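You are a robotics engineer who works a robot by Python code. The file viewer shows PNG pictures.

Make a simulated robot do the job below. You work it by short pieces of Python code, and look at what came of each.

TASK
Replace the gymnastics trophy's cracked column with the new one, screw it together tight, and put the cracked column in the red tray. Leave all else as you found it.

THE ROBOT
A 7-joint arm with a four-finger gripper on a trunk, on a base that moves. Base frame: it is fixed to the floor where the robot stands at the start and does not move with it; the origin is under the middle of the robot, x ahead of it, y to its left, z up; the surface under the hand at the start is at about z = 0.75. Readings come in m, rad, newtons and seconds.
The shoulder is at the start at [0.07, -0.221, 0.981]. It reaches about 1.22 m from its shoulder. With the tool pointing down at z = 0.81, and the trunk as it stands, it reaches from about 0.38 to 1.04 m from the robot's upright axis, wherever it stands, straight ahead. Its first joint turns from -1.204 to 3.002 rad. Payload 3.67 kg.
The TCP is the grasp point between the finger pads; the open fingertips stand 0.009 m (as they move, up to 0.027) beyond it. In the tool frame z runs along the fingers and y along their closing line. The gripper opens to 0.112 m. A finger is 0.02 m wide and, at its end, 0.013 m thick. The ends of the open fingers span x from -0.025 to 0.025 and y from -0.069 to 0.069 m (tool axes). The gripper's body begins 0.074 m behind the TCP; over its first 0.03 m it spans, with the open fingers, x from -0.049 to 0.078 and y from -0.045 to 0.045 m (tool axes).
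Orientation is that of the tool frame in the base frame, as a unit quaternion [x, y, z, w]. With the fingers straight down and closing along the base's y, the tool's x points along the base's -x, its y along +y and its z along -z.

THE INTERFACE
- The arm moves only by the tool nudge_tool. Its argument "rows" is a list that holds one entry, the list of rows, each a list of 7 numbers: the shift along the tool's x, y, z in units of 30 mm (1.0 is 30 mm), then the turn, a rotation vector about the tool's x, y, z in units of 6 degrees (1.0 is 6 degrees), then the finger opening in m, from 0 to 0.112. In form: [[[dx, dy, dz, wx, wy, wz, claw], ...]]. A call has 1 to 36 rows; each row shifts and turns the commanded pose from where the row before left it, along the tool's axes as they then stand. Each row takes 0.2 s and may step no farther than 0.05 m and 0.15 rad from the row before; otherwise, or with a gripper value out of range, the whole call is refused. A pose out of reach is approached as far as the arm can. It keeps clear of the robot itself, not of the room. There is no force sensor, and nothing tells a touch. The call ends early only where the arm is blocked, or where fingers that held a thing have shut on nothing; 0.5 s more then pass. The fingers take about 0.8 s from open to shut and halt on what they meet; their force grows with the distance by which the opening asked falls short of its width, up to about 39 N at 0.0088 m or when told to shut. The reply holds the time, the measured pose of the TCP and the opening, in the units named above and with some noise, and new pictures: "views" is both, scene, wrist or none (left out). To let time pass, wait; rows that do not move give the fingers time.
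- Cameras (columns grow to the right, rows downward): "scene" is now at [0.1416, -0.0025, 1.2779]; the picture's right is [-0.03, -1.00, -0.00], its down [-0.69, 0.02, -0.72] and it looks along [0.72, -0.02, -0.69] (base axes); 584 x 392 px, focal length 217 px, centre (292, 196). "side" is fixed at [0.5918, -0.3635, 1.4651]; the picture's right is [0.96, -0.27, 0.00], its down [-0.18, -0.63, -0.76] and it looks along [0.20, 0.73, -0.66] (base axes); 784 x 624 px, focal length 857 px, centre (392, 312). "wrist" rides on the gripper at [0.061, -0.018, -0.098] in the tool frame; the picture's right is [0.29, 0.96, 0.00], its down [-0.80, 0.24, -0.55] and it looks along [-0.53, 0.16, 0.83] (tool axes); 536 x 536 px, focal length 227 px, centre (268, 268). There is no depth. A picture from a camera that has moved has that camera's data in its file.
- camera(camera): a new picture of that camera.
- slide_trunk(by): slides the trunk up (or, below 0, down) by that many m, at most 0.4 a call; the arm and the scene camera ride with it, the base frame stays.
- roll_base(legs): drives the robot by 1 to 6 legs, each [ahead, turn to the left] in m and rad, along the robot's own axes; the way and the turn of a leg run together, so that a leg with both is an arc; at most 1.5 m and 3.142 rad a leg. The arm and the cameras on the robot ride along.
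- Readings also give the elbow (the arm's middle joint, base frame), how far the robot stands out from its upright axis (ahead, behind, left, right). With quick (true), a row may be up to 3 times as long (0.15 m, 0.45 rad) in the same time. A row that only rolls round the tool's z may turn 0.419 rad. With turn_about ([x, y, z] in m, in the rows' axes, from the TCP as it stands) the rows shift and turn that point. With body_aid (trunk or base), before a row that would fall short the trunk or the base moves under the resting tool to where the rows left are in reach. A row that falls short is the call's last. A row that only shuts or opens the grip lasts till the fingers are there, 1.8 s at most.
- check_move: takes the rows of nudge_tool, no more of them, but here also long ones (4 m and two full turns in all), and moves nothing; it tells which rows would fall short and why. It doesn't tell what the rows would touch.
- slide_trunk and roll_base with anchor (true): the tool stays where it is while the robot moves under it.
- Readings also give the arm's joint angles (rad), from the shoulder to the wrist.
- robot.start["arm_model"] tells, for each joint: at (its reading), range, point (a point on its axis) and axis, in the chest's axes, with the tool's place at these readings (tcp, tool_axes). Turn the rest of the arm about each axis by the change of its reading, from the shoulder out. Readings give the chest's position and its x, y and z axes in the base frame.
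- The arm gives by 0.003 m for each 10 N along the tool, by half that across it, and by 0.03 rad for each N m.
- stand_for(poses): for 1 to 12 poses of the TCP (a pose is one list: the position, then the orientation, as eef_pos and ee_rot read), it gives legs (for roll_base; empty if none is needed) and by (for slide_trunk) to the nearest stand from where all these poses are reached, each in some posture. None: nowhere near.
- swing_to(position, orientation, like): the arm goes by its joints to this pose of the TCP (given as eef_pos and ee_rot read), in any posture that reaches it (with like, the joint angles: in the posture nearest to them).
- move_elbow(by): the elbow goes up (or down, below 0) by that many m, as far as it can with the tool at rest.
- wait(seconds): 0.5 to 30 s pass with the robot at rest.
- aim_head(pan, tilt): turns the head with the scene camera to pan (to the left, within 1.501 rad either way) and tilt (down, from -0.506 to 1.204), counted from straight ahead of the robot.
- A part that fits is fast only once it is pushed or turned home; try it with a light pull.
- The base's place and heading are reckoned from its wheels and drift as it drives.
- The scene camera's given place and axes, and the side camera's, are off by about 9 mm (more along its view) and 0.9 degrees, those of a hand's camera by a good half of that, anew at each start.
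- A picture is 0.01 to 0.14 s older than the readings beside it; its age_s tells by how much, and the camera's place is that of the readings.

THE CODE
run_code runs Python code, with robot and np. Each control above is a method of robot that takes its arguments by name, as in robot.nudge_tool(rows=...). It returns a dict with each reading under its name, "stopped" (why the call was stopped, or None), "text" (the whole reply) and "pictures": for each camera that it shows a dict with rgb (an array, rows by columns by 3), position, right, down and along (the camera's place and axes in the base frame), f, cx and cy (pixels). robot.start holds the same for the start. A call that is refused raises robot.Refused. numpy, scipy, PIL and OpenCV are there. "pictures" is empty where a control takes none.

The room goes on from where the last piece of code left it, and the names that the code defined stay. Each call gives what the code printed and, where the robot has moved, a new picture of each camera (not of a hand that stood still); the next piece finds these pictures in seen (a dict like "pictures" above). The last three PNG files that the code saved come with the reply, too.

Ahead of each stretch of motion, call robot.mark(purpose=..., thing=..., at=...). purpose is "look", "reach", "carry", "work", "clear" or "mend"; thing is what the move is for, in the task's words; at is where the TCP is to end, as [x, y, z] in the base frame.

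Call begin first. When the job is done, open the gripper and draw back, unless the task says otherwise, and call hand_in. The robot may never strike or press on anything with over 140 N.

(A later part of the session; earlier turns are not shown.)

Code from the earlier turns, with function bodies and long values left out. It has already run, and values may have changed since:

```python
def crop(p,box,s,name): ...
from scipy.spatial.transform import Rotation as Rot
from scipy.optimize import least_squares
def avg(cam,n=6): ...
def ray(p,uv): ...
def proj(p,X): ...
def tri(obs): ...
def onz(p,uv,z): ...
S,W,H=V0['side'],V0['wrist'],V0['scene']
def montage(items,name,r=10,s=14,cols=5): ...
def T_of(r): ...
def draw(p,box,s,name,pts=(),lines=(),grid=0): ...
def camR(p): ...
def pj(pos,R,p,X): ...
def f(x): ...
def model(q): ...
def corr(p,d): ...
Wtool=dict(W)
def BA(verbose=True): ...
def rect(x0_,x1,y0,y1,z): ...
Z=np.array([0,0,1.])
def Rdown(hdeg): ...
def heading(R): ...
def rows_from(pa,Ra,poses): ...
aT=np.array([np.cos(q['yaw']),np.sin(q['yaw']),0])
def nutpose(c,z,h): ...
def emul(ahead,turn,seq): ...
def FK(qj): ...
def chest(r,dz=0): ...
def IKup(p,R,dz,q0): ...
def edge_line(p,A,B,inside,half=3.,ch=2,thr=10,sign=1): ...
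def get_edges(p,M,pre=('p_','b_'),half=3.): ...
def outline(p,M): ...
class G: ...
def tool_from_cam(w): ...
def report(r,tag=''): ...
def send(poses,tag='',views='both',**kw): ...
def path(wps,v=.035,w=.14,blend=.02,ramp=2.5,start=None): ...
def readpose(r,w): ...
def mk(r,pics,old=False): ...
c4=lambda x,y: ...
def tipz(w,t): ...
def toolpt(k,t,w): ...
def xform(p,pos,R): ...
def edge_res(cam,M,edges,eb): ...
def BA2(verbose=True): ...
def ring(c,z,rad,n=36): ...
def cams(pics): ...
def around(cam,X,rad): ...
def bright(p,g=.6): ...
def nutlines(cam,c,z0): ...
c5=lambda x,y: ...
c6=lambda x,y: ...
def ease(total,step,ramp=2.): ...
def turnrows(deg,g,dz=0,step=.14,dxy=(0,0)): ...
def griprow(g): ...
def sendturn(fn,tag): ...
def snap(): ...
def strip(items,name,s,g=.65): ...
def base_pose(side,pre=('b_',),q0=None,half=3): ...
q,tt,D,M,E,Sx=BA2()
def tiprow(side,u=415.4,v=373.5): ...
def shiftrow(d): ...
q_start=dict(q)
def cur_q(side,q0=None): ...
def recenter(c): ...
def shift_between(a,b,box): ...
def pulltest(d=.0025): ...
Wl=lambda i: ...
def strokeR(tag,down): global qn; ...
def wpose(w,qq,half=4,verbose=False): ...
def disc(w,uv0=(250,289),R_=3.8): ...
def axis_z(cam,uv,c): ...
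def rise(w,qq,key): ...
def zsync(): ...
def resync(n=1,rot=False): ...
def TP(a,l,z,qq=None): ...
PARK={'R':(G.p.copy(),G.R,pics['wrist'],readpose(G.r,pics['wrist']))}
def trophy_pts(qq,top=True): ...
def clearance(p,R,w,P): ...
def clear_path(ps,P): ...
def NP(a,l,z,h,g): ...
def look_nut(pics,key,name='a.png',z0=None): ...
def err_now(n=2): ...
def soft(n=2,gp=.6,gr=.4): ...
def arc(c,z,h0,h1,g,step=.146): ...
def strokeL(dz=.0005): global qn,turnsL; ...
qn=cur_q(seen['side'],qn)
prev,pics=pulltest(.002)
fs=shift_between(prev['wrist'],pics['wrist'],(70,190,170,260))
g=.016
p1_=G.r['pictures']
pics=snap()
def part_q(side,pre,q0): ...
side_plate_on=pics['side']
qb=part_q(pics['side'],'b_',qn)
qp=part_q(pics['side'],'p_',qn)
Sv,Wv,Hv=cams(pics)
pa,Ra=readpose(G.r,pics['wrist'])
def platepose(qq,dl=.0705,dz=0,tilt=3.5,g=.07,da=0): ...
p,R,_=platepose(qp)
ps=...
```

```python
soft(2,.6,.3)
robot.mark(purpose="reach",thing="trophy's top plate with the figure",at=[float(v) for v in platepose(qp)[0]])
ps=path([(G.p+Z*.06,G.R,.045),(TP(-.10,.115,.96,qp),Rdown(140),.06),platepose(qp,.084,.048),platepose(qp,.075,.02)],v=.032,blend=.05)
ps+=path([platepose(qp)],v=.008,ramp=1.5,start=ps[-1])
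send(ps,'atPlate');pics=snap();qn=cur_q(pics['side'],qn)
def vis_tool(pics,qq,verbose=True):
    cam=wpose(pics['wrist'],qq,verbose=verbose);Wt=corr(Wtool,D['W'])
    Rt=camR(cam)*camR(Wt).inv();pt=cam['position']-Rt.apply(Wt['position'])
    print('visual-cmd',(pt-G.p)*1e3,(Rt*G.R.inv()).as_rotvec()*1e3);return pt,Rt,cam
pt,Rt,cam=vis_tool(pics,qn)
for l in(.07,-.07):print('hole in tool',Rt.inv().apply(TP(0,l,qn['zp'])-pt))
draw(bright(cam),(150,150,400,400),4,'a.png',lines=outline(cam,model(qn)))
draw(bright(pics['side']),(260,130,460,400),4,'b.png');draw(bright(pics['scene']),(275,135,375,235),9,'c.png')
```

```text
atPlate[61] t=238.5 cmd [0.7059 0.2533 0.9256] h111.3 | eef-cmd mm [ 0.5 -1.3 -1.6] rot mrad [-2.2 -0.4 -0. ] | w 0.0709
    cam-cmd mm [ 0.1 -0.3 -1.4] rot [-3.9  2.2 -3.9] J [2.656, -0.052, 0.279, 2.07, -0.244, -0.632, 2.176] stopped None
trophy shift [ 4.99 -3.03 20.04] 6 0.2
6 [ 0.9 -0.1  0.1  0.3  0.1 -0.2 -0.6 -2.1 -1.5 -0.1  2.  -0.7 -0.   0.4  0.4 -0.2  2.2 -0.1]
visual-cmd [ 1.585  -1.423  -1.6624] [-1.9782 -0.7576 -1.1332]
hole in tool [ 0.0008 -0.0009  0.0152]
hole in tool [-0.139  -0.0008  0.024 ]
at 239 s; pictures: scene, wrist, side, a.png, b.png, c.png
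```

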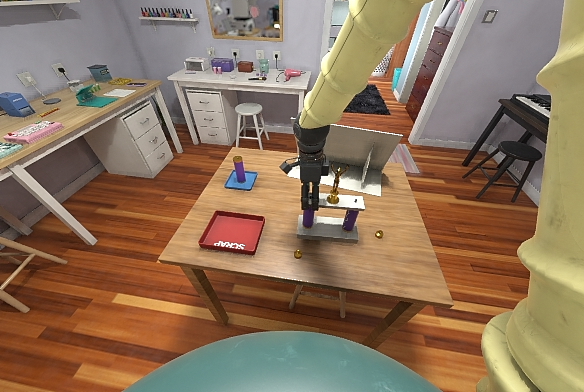

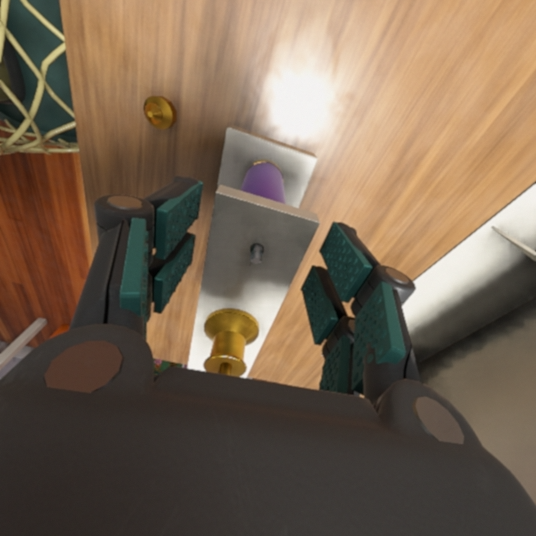

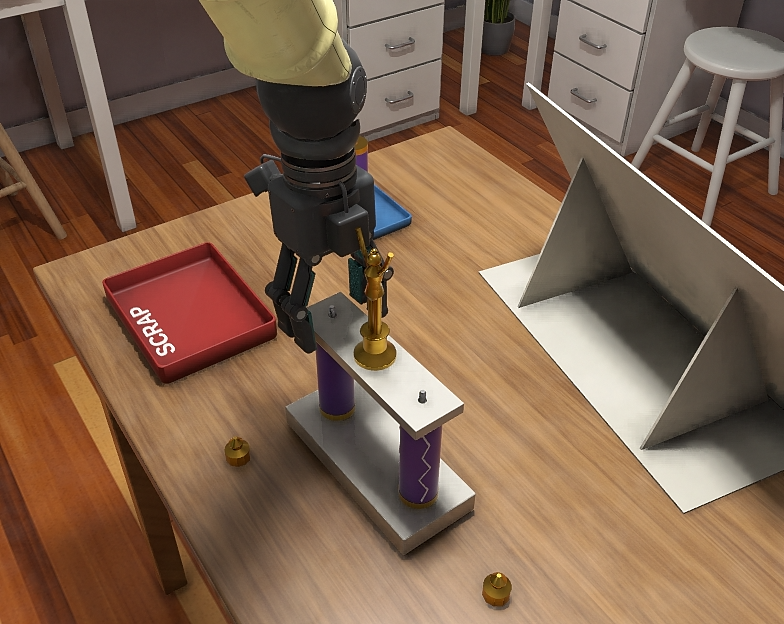

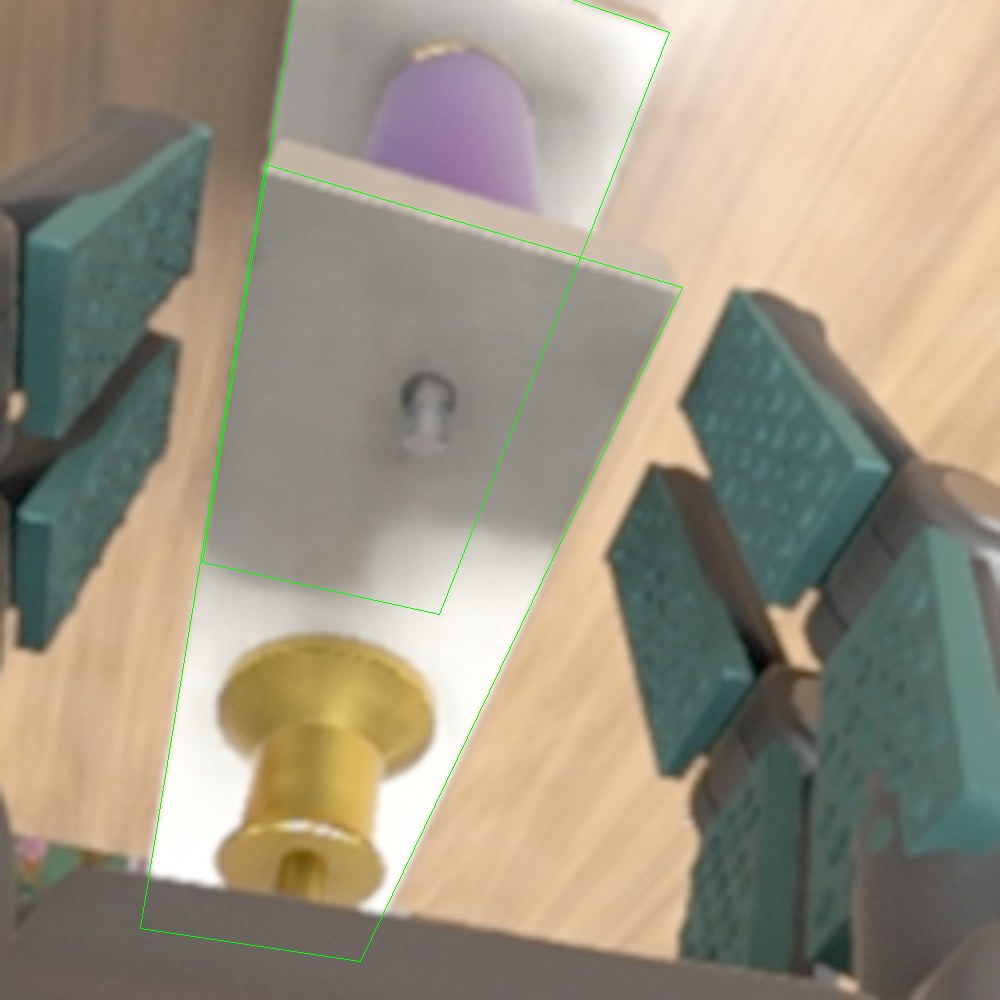

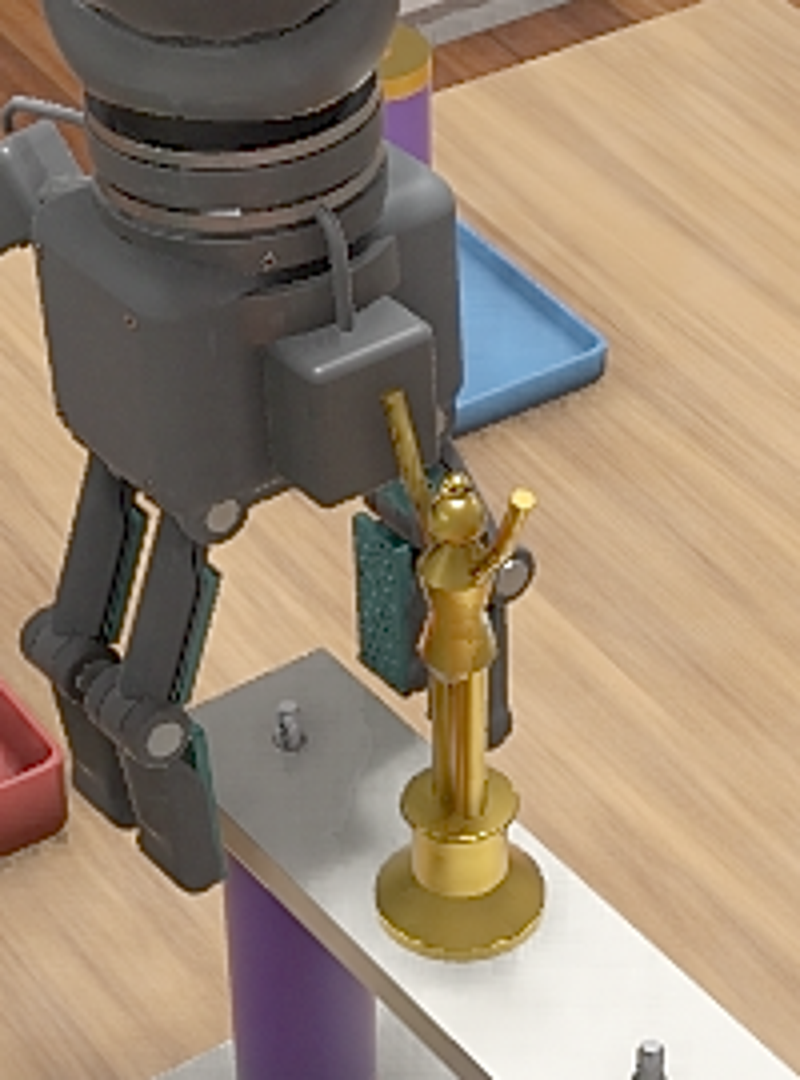

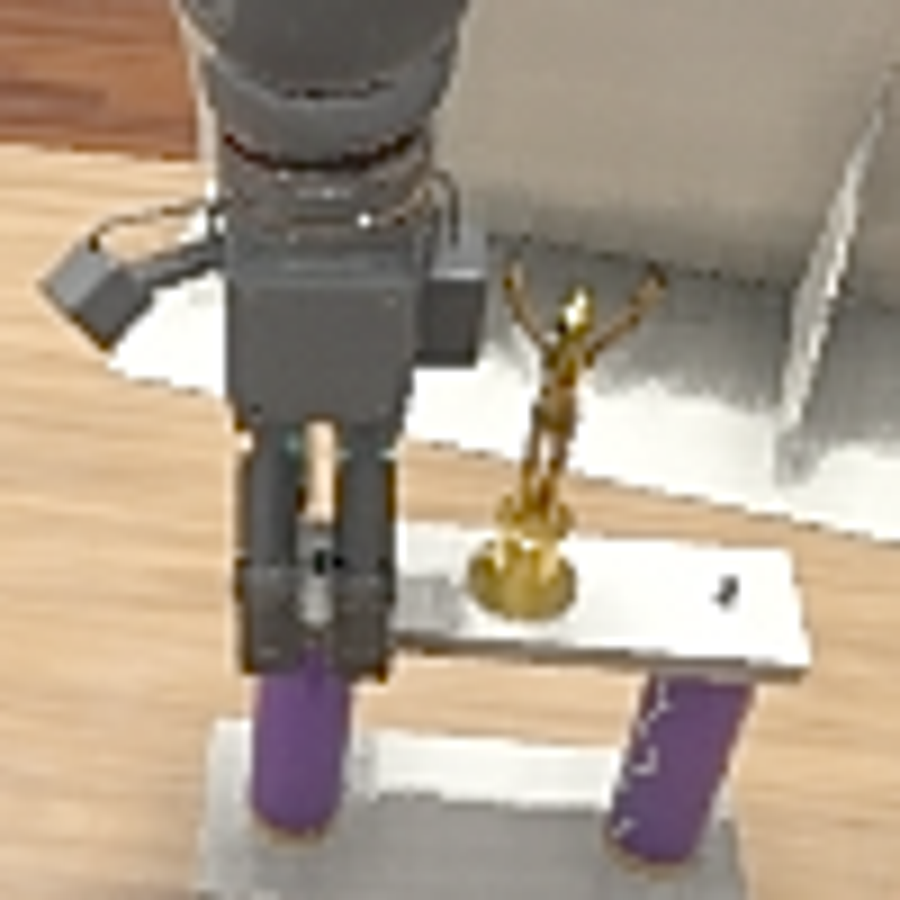

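```python
G.p=G.p+np.array([.0011,-.0011,-.0015])
p=G.p+G.R.apply([0.0003,-.0008,0])+Z*.001
send([(p,G.R,.062),(p,G.R,.04)],'gripPlate');g=.04;pics0=snap();i_grip=len(G.log)-1
robot.mark(purpose="carry",thing="trophy's top plate with the figure",at=[float(v) for v in G.p+(TP(.125,.03,0)-TP(0,0,0))-Z*.147])
send(path([(G.p+Z*.006,G.R,g)],v=.002,ramp=1),'liftPlate');pics=snap()
def plate6(cam,q0,x0_=None,half=3,eb=None,sg=(.01,.05)):
    """6-dof pose of the top plate (shift, turn about its centre) from edges"""
    M0=model(q0);c=np.array([q0['cx'],q0['cy'],q0['zp']]);x=np.zeros(6) if x0_ is None else np.array(x0_,float);xi=x.copy()
    mv=lambda x:{k:c+x[:3]+Rot.from_rotvec(x[3:]).apply(v-c) for k,v in M0.items()}
    cs=cam if isinstance(cam,list) else [cam]
    for it in range(2):
        eds=[get_edges(cm,mv(x),('p_',),half if it==0 else 2) for cm in cs]
        s=least_squares(lambda x:np.r_[np.concatenate([edge_res(cm,mv(x),ed,.42)/.2 for cm,ed in zip(cs,eds)]),(x-xi)[:3]/sg[0],(x-xi)[3:]/sg[1]],x,x_scale=.001,loss='cauchy',f_scale=2);x=s.x
    return x,mv(x),[len(e) for e in eds],s.fun
for nm,box in(('L end',(312,288,350,306)),('figure base',(352,335,398,372)),('R end',(405,402,468,436)),('head',(364,246,396,290)),('base',(395,515,440,556))):
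    print(nm,shift_between(side_plate_on,pics0['side'],box),shift_between(pics0['side'],pics['side'],box))
print('in hand',shift_between(pics0['wrist'],pics['wrist'],(200,305,262,372)))
strip([(pics0['side'],(285,215,475,450)),(pics['side'],(285,215,475,450))],'a.png',4)
```

```text
gripPlate[62] t=239.2 cmd [0.7062 0.2522 0.9251] h111.3 | eef-cmd mm [-1.  -1.3 -0.7] rot mrad [-2.7  2.3 -0.1] | w 0.0541
    cam-cmd mm [-1.1  1.2 -0.4] rot [-5.5  4.5 -3.8] J [2.658, -0.052, 0.281, 2.072, -0.243, -0.634, 2.176] stopped None
liftPlate[63] t=240.8 cmd [0.7062 0.2522 0.9311] h111.3 | eef-cmd mm [-1.7  2.1  0.3] rot mrad [ 1.8  1.7 -1.7] | w 0.0541
    cam-cmd mm [-1.1  1.8  1. ] rot [ 3.8  4.4 -4.2] J [2.667, -0.045, 0.284, 2.072, -0.237, -0.639, 2.171] stopped None
L end [ -6.61 -14.69] [-0.36 -5.18]
figure base [-0.32  0.02] [-0.3  -4.73]
R end [-0.24  0.12] [-0.1  -4.26]
head [0.05 0.14] [ 0.19 -4.85]
base [-0.06  0.02] [-0.02 -0.01]
in hand [ 0.03 -0.02]
at 241 s; pictures: scene, wrist, side, a.png
```

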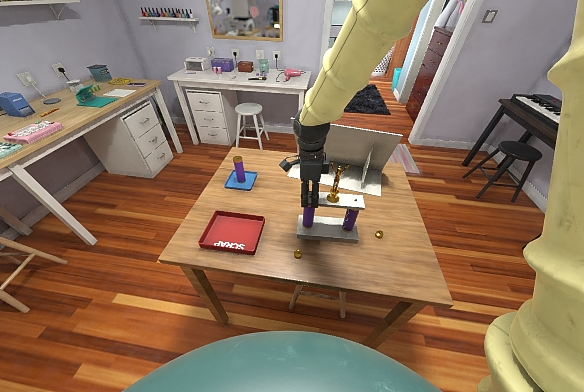

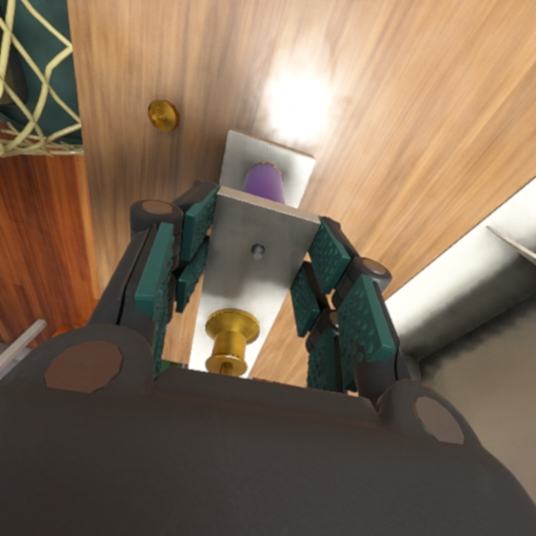

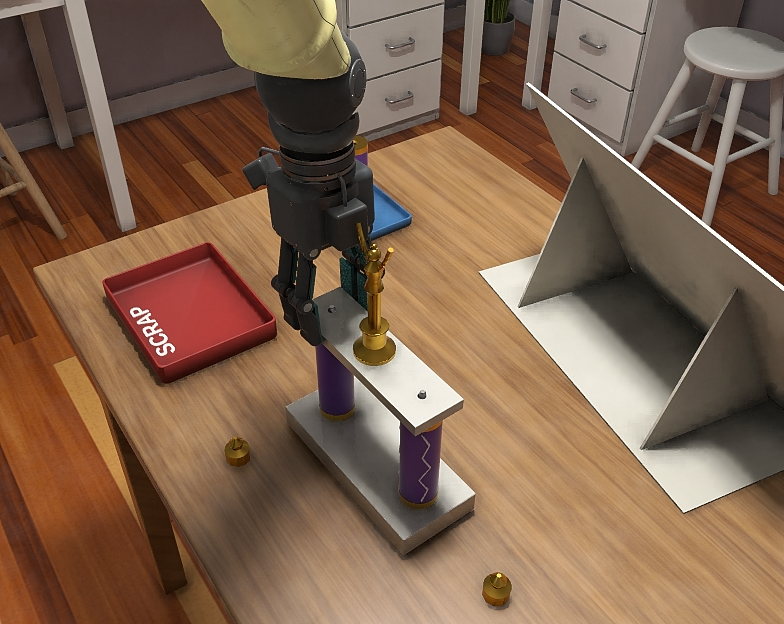

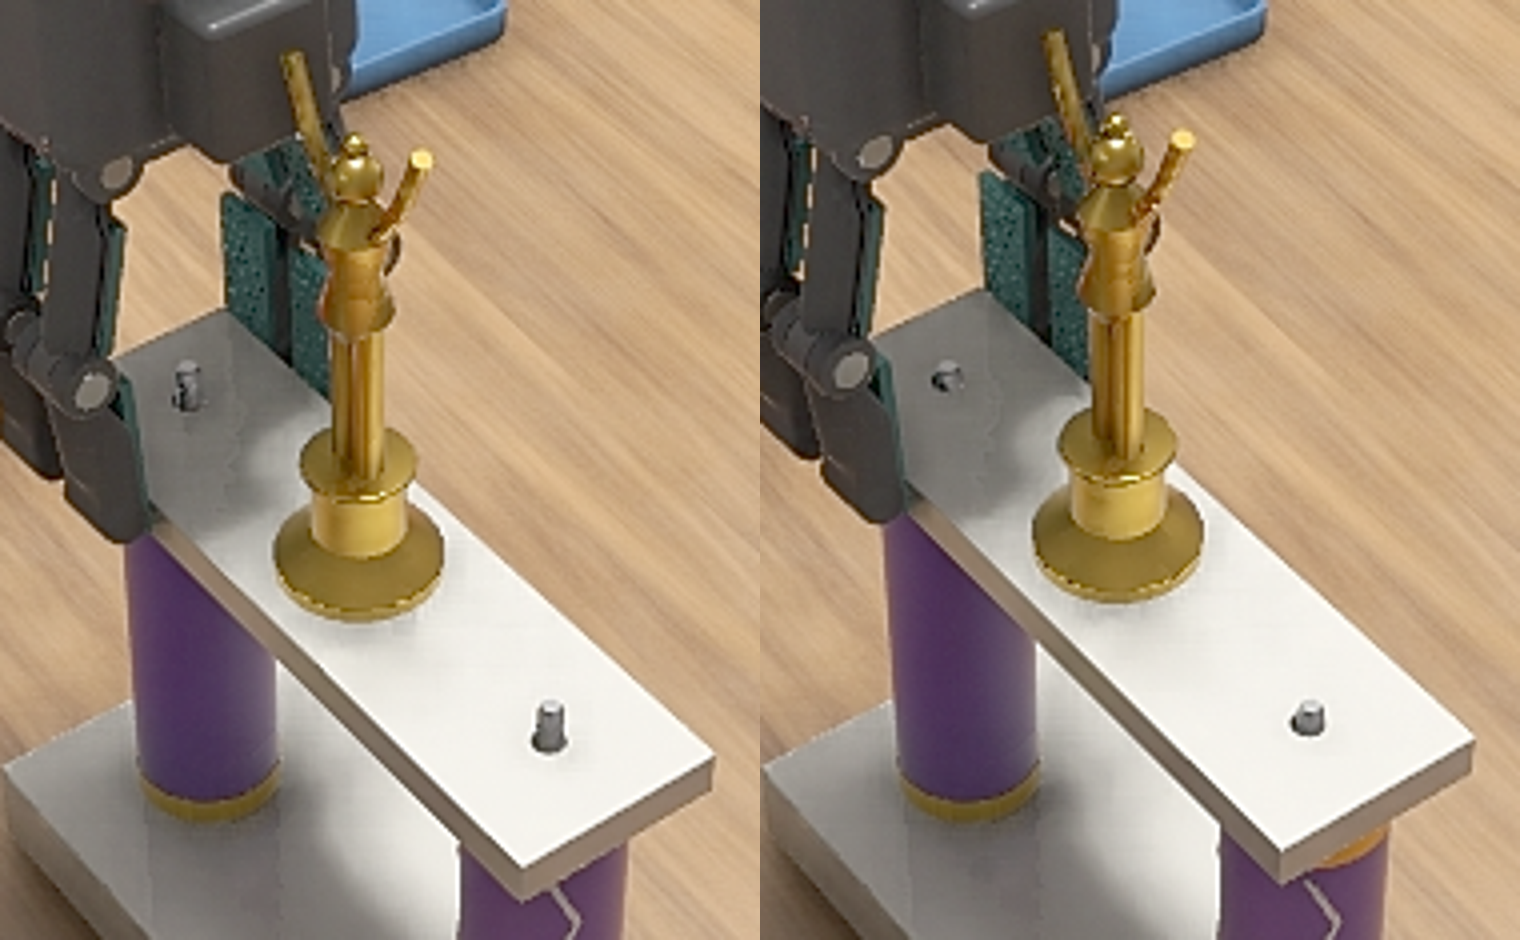

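```python
send(path([(G.p+Z*.02,G.R,g)],v=.006,ramp=1),'liftPlate');pics=snap();i_above=len(G.log)-1
print('in hand',shift_between(pics0['wrist'],pics['wrist'],(200,305,262,372)));qb=part_q(pics['side'],'b_',qb)
strip([(pics['side'],(275,190,485,560))],'a.png',4)
draw(bright(pics['wrist']),(190,170,330,330),6,'b.png')
```

```text
liftPlate[64] t=242.1 cmd [0.7062 0.2522 0.9511] h111.3 | eef-cmd mm [-1.3 -1.4  0.3] rot mrad [ 4.6  2.2 -1.7] | w 0.0541
    cam-cmd mm [-0.7 -0.1  0.8] rot [ 3.8  5.5 -1.9] J [2.698, -0.037, 0.288, 2.065, -0.229, -0.677, 2.159] stopped None
in hand [ 0.04 -0.05]
b_ shift [ 4.85 -2.95 19.38] 4 0.32
at 242 s; pictures: scene, wrist, side, a.png, b.png
```

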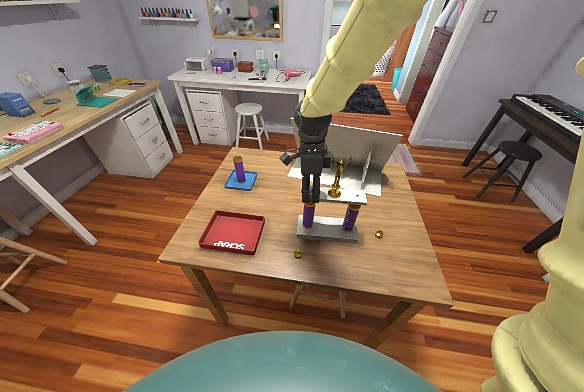

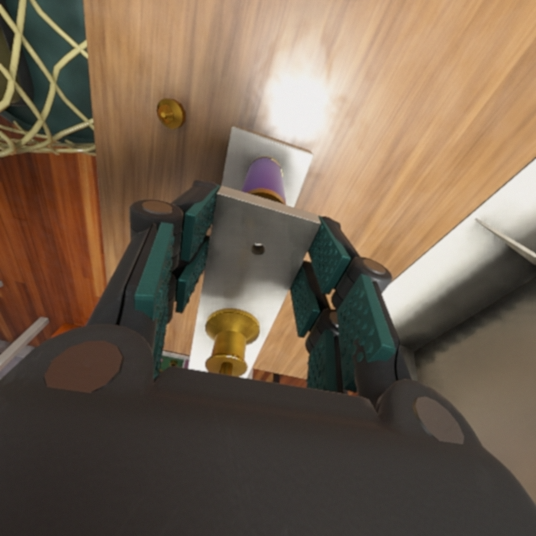

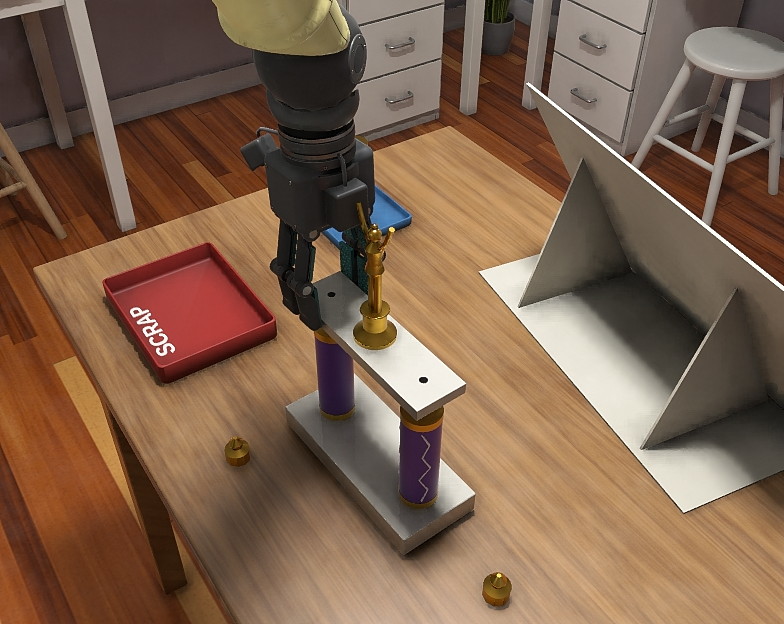

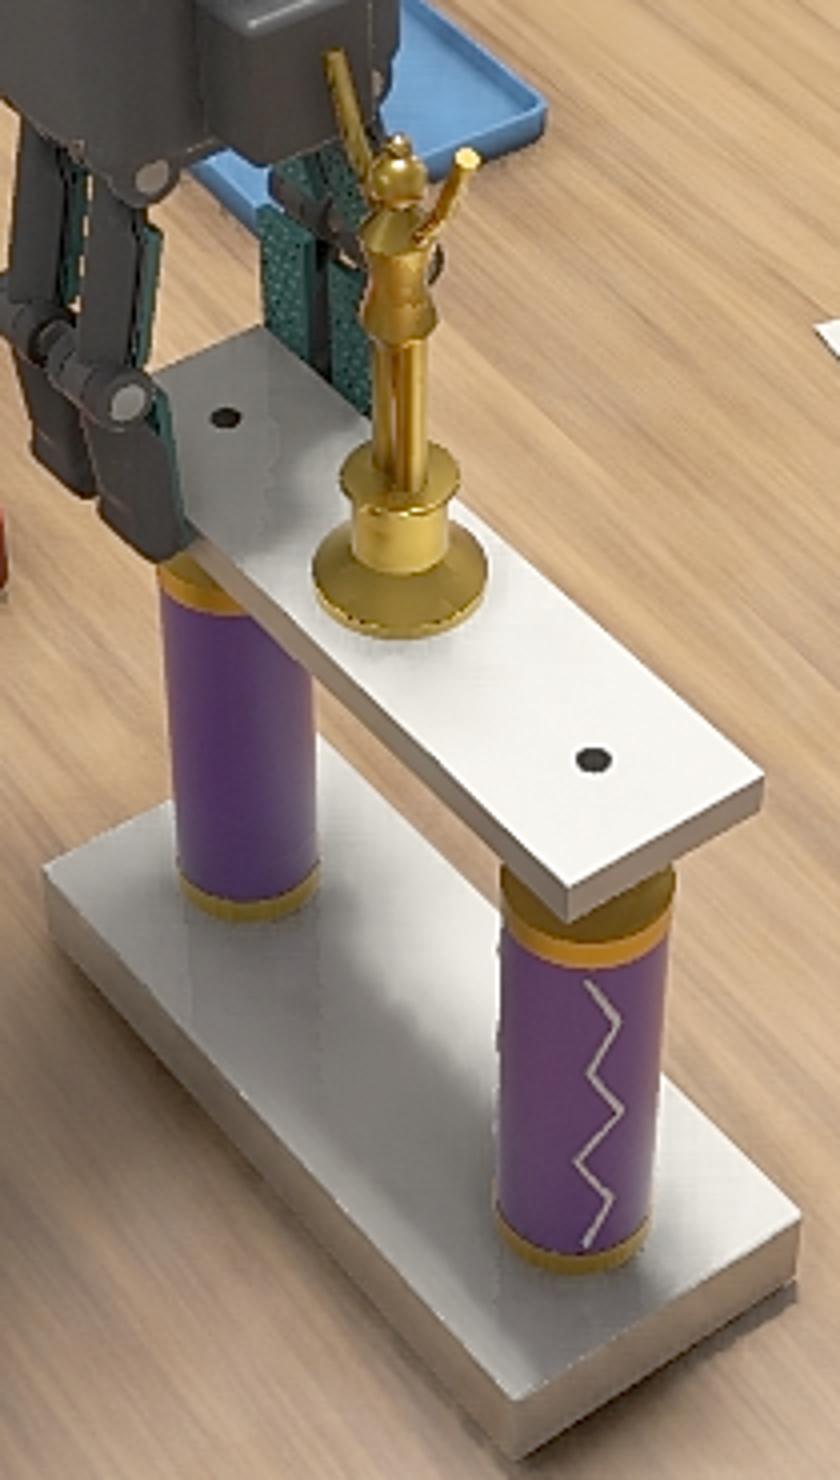

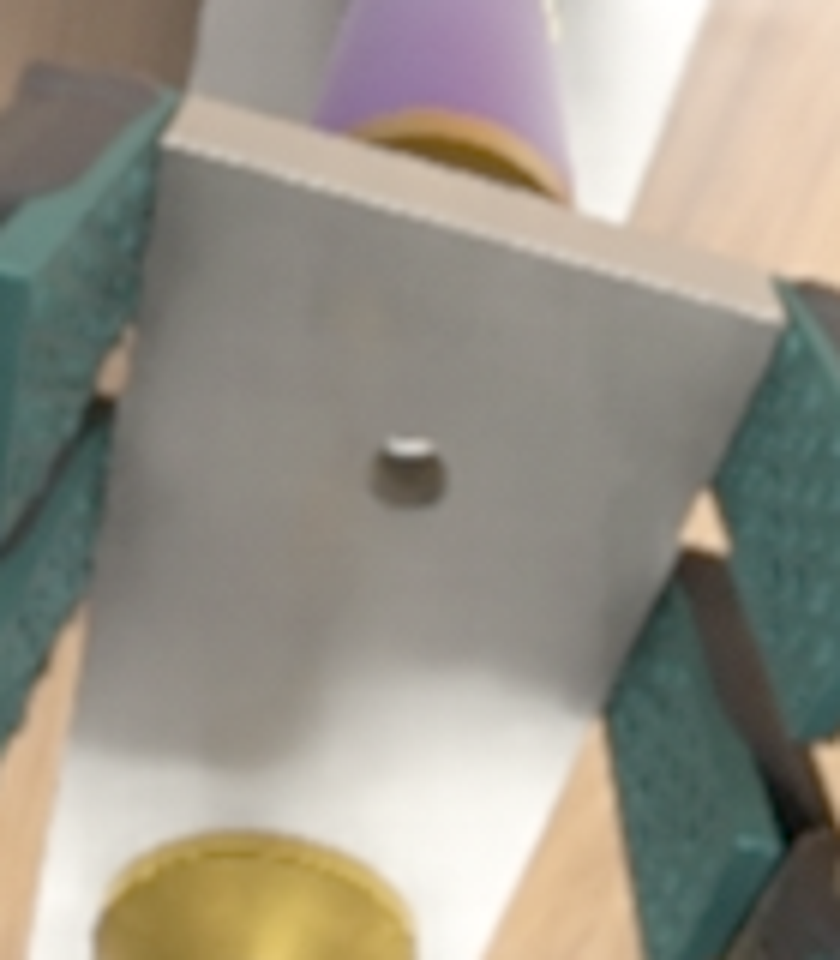

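```python
ABOVE=(G.p.copy(),G.R,readpose(G.r,pics['wrist']))
dpark=TP(.125,.03,0)-TP(0,0,0);pk=G.p+dpark;pk[2]=.7775
ps=path([(G.p+Z*.024,G.R,g),(np.r_[pk[:2],.972],G.R,g),(pk+Z*.012,G.R,g)],v=.024,blend=.035,ramp=3)
ps+=path([(pk,G.R,g)],v=.003,ramp=1,start=ps[-1])
print([(round(float((p-G.p)@aT)*1e3),round((p-G.p)[2]*1e3)) for p,R,_ in ps])
send(ps,'parkPlate');pics=snap()
print('in hand',shift_between(pics0['wrist'],pics['wrist'],(200,305,262,372)))
strip([(pics['side'],(380,200,600,460))],'a.png',4)
```

```text
[(0, 4), (0, 16), (12, 24), (35, 23), (58, 23), (81, 22), (103, 20), (117, 11), (124, -6), (125, -30), (125, -54), (125, -78), (125, -102), (125, -126), (125, -146), (125, -158), (125, -162), (125, -163), (125, -165), (125, -168), (125, -170), (125, -172), (125, -174)]
parkPlate[65] t=247.1 cmd [0.8118 0.3254 0.7775] h111.3 | eef-cmd mm [-1.1 -0.5  0. ] rot mrad [0.6 0.1 0. ] | w 0.0541
    cam-cmd mm [0.4 1.5 0.9] rot [ 0.9  4.1 -2.6] J [2.281, -0.108, 0.215, 1.74, -0.271, -0.579, 2.155] stopped None
in hand [ 0.25 -0.07]
at 247 s; pictures: scene, wrist, side, a.png
```

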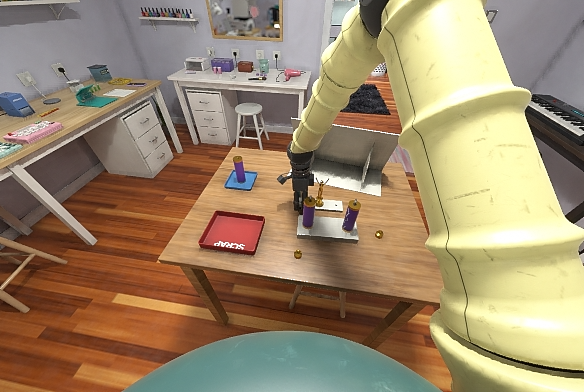

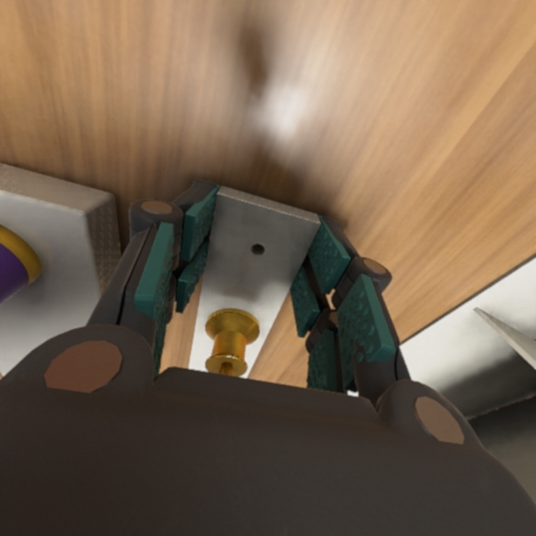

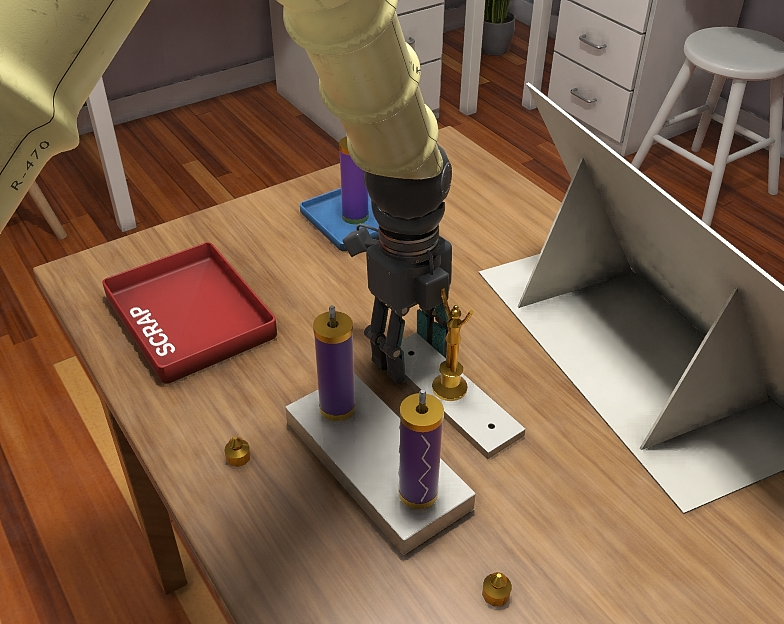

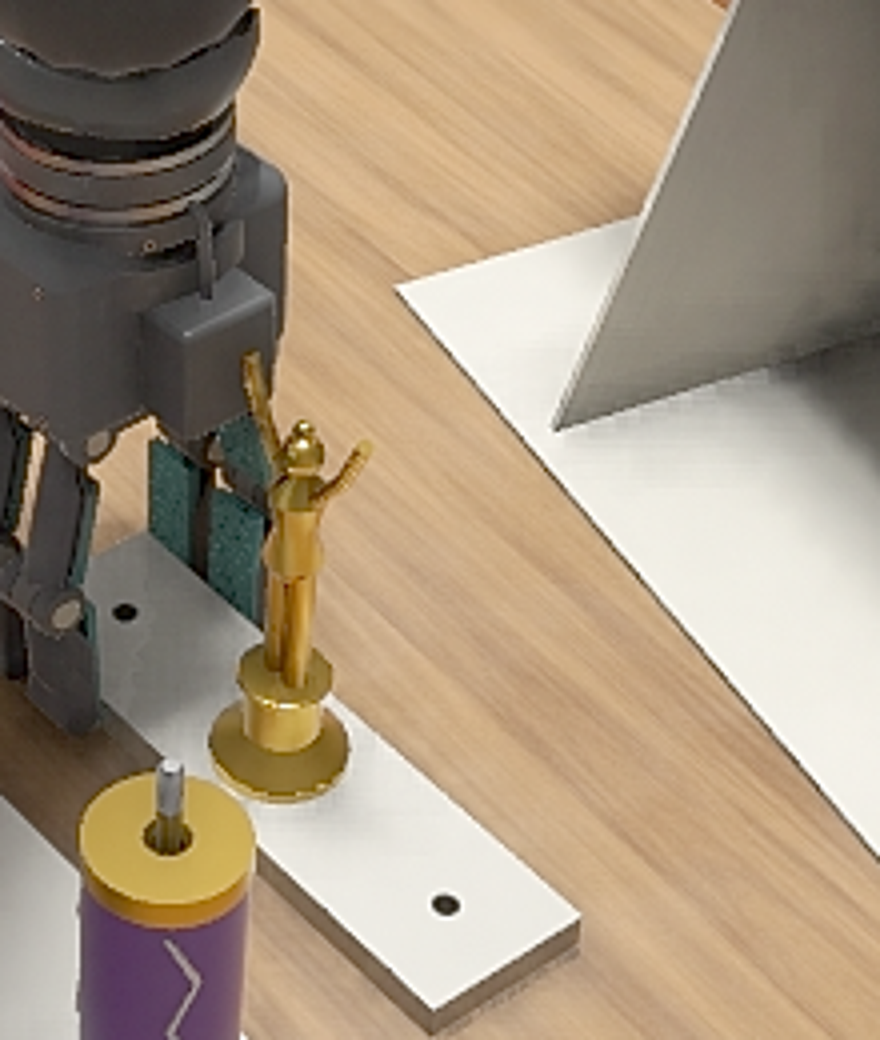

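```python
robot.mark(purpose="clear",thing="trophy's top plate with the figure",at=[float(v) for v in G.p+Z*.18])
prev=pics
send([(G.p-Z*.0006,G.R,g),(G.p-Z*.0006,G.R,.07)],'open');pics=snap()
PARK['P']=(G.p.copy(),G.R,pics['wrist'],readpose(G.r,pics['wrist']))
print(shift_between(prev['side'],pics['side'],(470,410,530,460)),'in hand',shift_between(pics0['wrist'],pics['wrist'],(200,305,262,372)))
qb=part_q(pics['side'],'b_',qb);qn=qb
qk=dict(qb);qk['cx'],qk['cy']=TP(.125,.03,0)[:2];qk['zp']=.7622;qk=part_q(pics['side'],'p_',qk)
Sv,Wv,Hv=cams(pics);side_bare=pics['side']
L=[proj(Sv,ring(TP(0,l,0,qb),z,r_)) for l in(-.07,.07) for z,r_ in((.8965,.019),(.8965,.0052),(.919,.003),(.7757,.019))]
draw(Sv,(300,295,460,520),6,'a.png',lines=L)
newc=M['new'].copy();L=[proj(Sx,ring(newc,z,r_)) for z,r_ in((newc[2],.019),(newc[2],.0052),(newc[2]-.1208,.019))]
draw(S,(320,125,390,235),10,'b.png',lines=L)
```

```text
open[66] t=247.8 cmd [0.8118 0.3254 0.7769] h111.3 | eef-cmd mm [-0.6 -0.8  0.5] rot mrad [ 4.5  2.2 -2.8] | w 0.0695
    cam-cmd mm [0.8 1.2 1.4] rot [ 1.8  4.7 -2.9] J [2.281, -0.108, 0.215, 1.738, -0.271, -0.581, 2.154] stopped None
[0.23 0.27] in hand [ 0.1  -0.89]
b_ shift [ 4.95 -3.05 20.07] 4 0.22
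p_ shift [110.14  68.74  20.85] 3 0.29
at 248 s; pictures: scene, wrist, side, a.png, b.png
```

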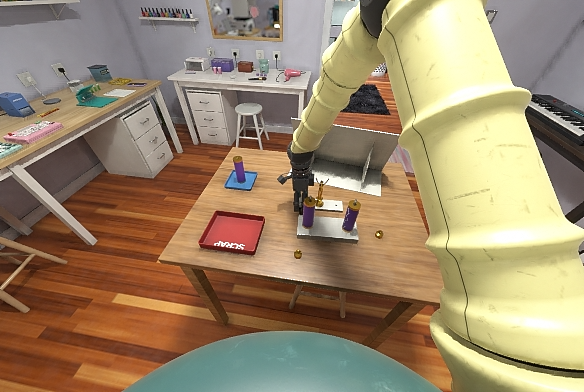

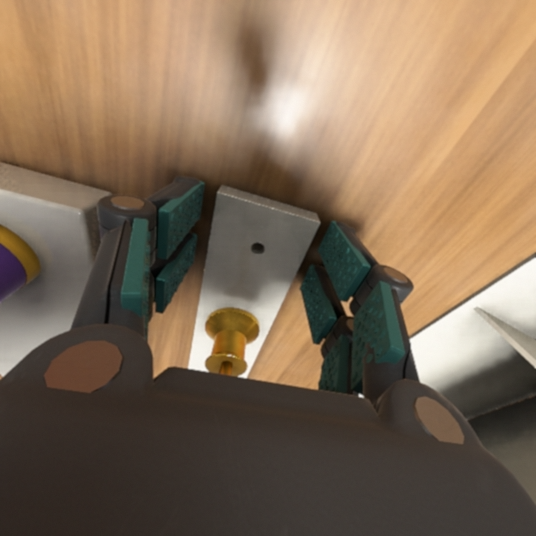

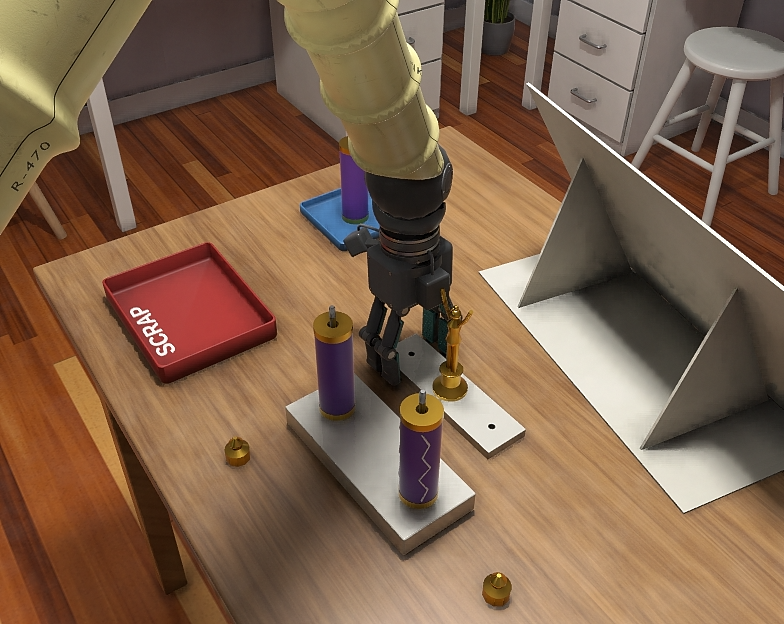

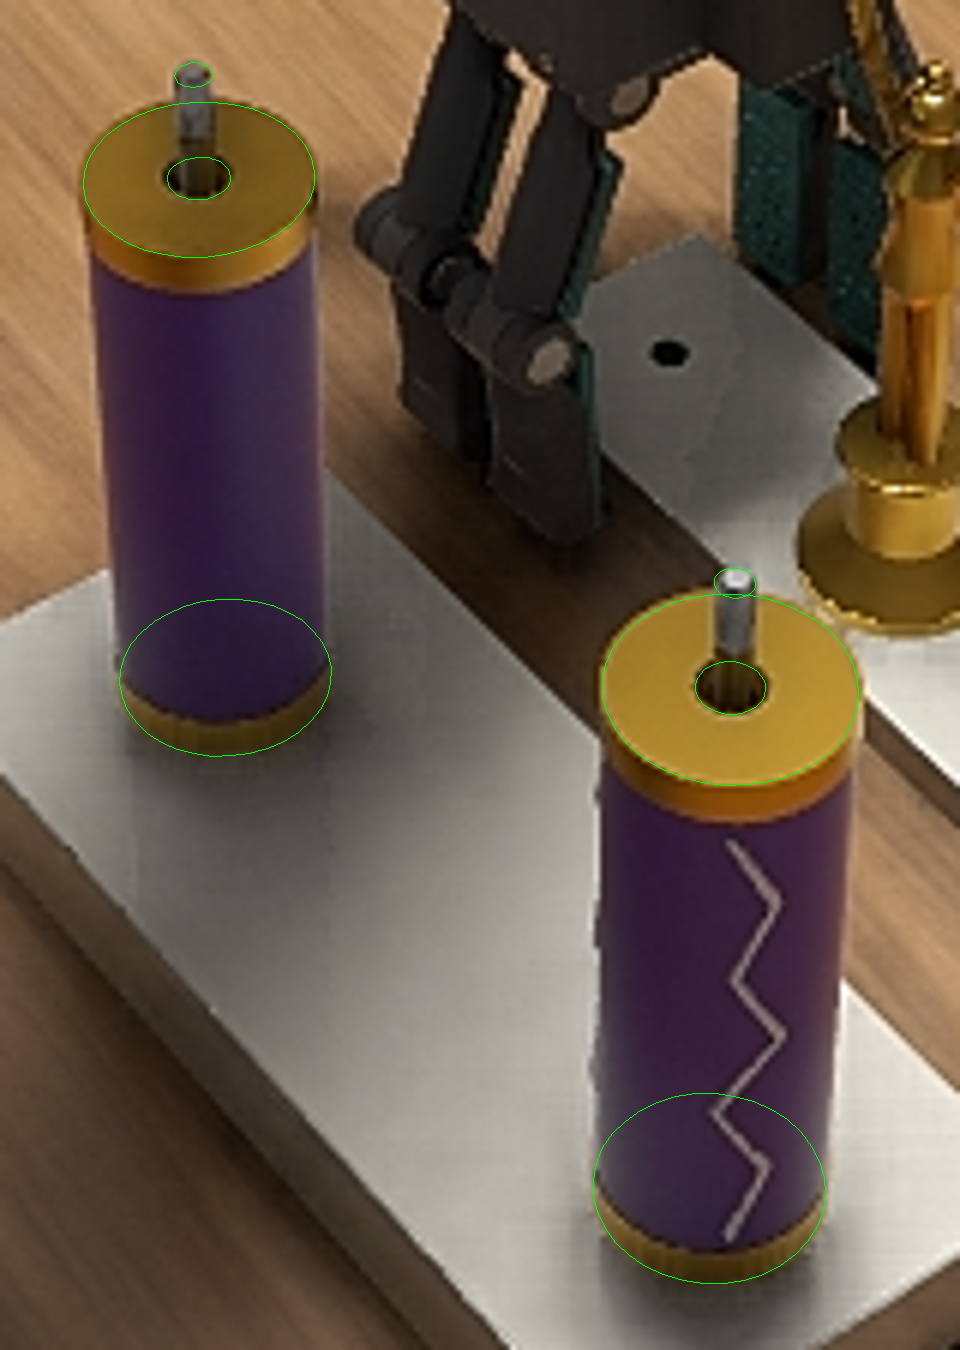

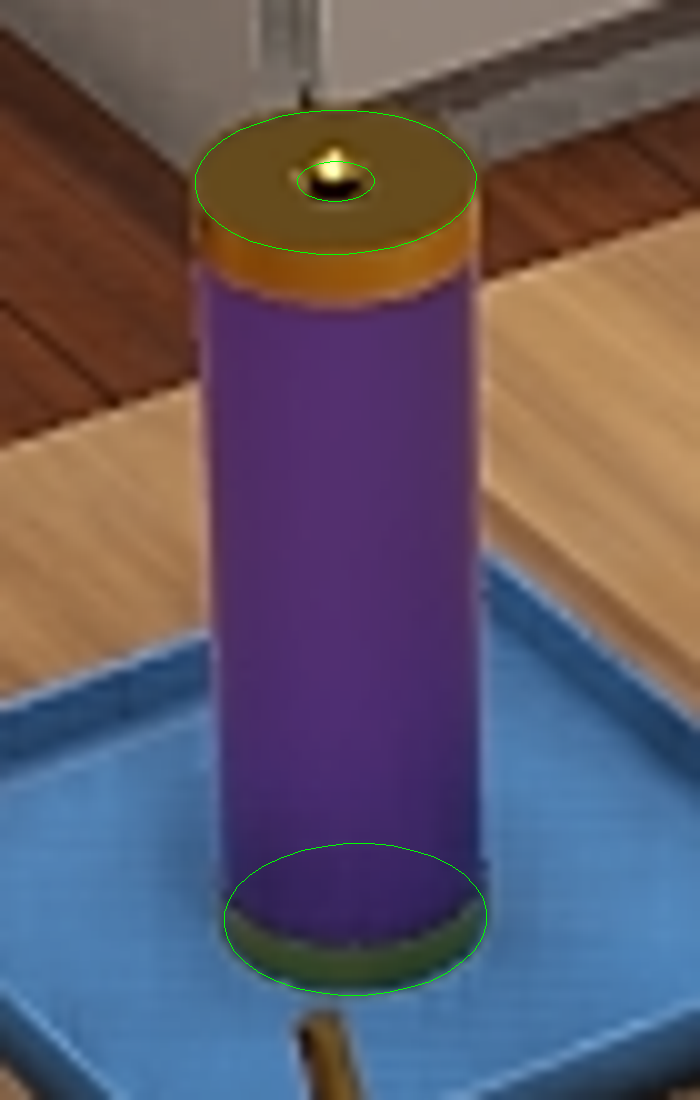

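```python
soft(2,.6,.3)
HC=165;colR=TP(0,-.07,.8835,qb)
robot.mark(purpose="reach",thing="cracked column",at=[float(v) for v in colR])
lT=TP(0,1,0)-TP(0,0,0);aT=TP(1,0,0)-TP(0,0,0)
ps=path([(G.p+Z*.04+lT*.006,G.R,.07),(G.p+Z*.19+lT*.012,Rdown(122),.066),(colR+Z*.11,Rdown(158),.06),(colR+Z*.045,Rdown(HC),.06)],v=.034,blend=.05)
Pall=np.r_[trophy_pts(qb,False),trophy_pts(qk)];clear_path(ps,Pall)
ps+=path([(colR,Rdown(HC),.056)],v=.014,ramp=1.5,start=ps[-1])
send(ps,'atCol');pics=snap()
def collines(cam,c,ztop,R=None,rad=.0192):
    return [proj(cam,ring(c,z,r_)) for z,r_ in((ztop,rad),(ztop,.0052),(ztop-.1208,rad))]
Sv,Wv,Hv=cams(pics);pa,Ra=readpose(G.r,pics['wrist']);Wv=xform(corr(Wtool,D['W']),pa,Ra);Wv['rgb']=pics['wrist']['rgb']
draw(bright(Wv),(170,160,370,380),5,'a.png',lines=collines(Wv,colR,.8965)+outline(Wv,model(qb))[1:])
```

```text
clearance [(5, 'box'), (7, 'box'), (32, 'box'), (42, 'f-'), (40, 'f-'), (40, 'f-'), (50, 'f-'), (54, 'f+'), (52, 'f+'), (56, 'f+'), (62, 'f+'), (62, 'f-'), (65, 'f-'), (61, 'f-'), (39, 'f+'), (23, 'f+'), (19, 'f+')]
atCol[67] t=252.6 cmd [0.7574 0.1208 0.8835] h165.0 | eef-cmd mm [-0.6 -0.8 -0.8] rot mrad [-2.   0.3 -1.1] | w 0.0579
    cam-cmd mm [-0.4  0.4 -1.5] rot [-2.9  1.1 -3. ] J [2.602, 0.342, 0.208, 2.175, -0.752, -0.604, 1.429] stopped None
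at 253 s; pictures: scene, wrist, side, a.png
```

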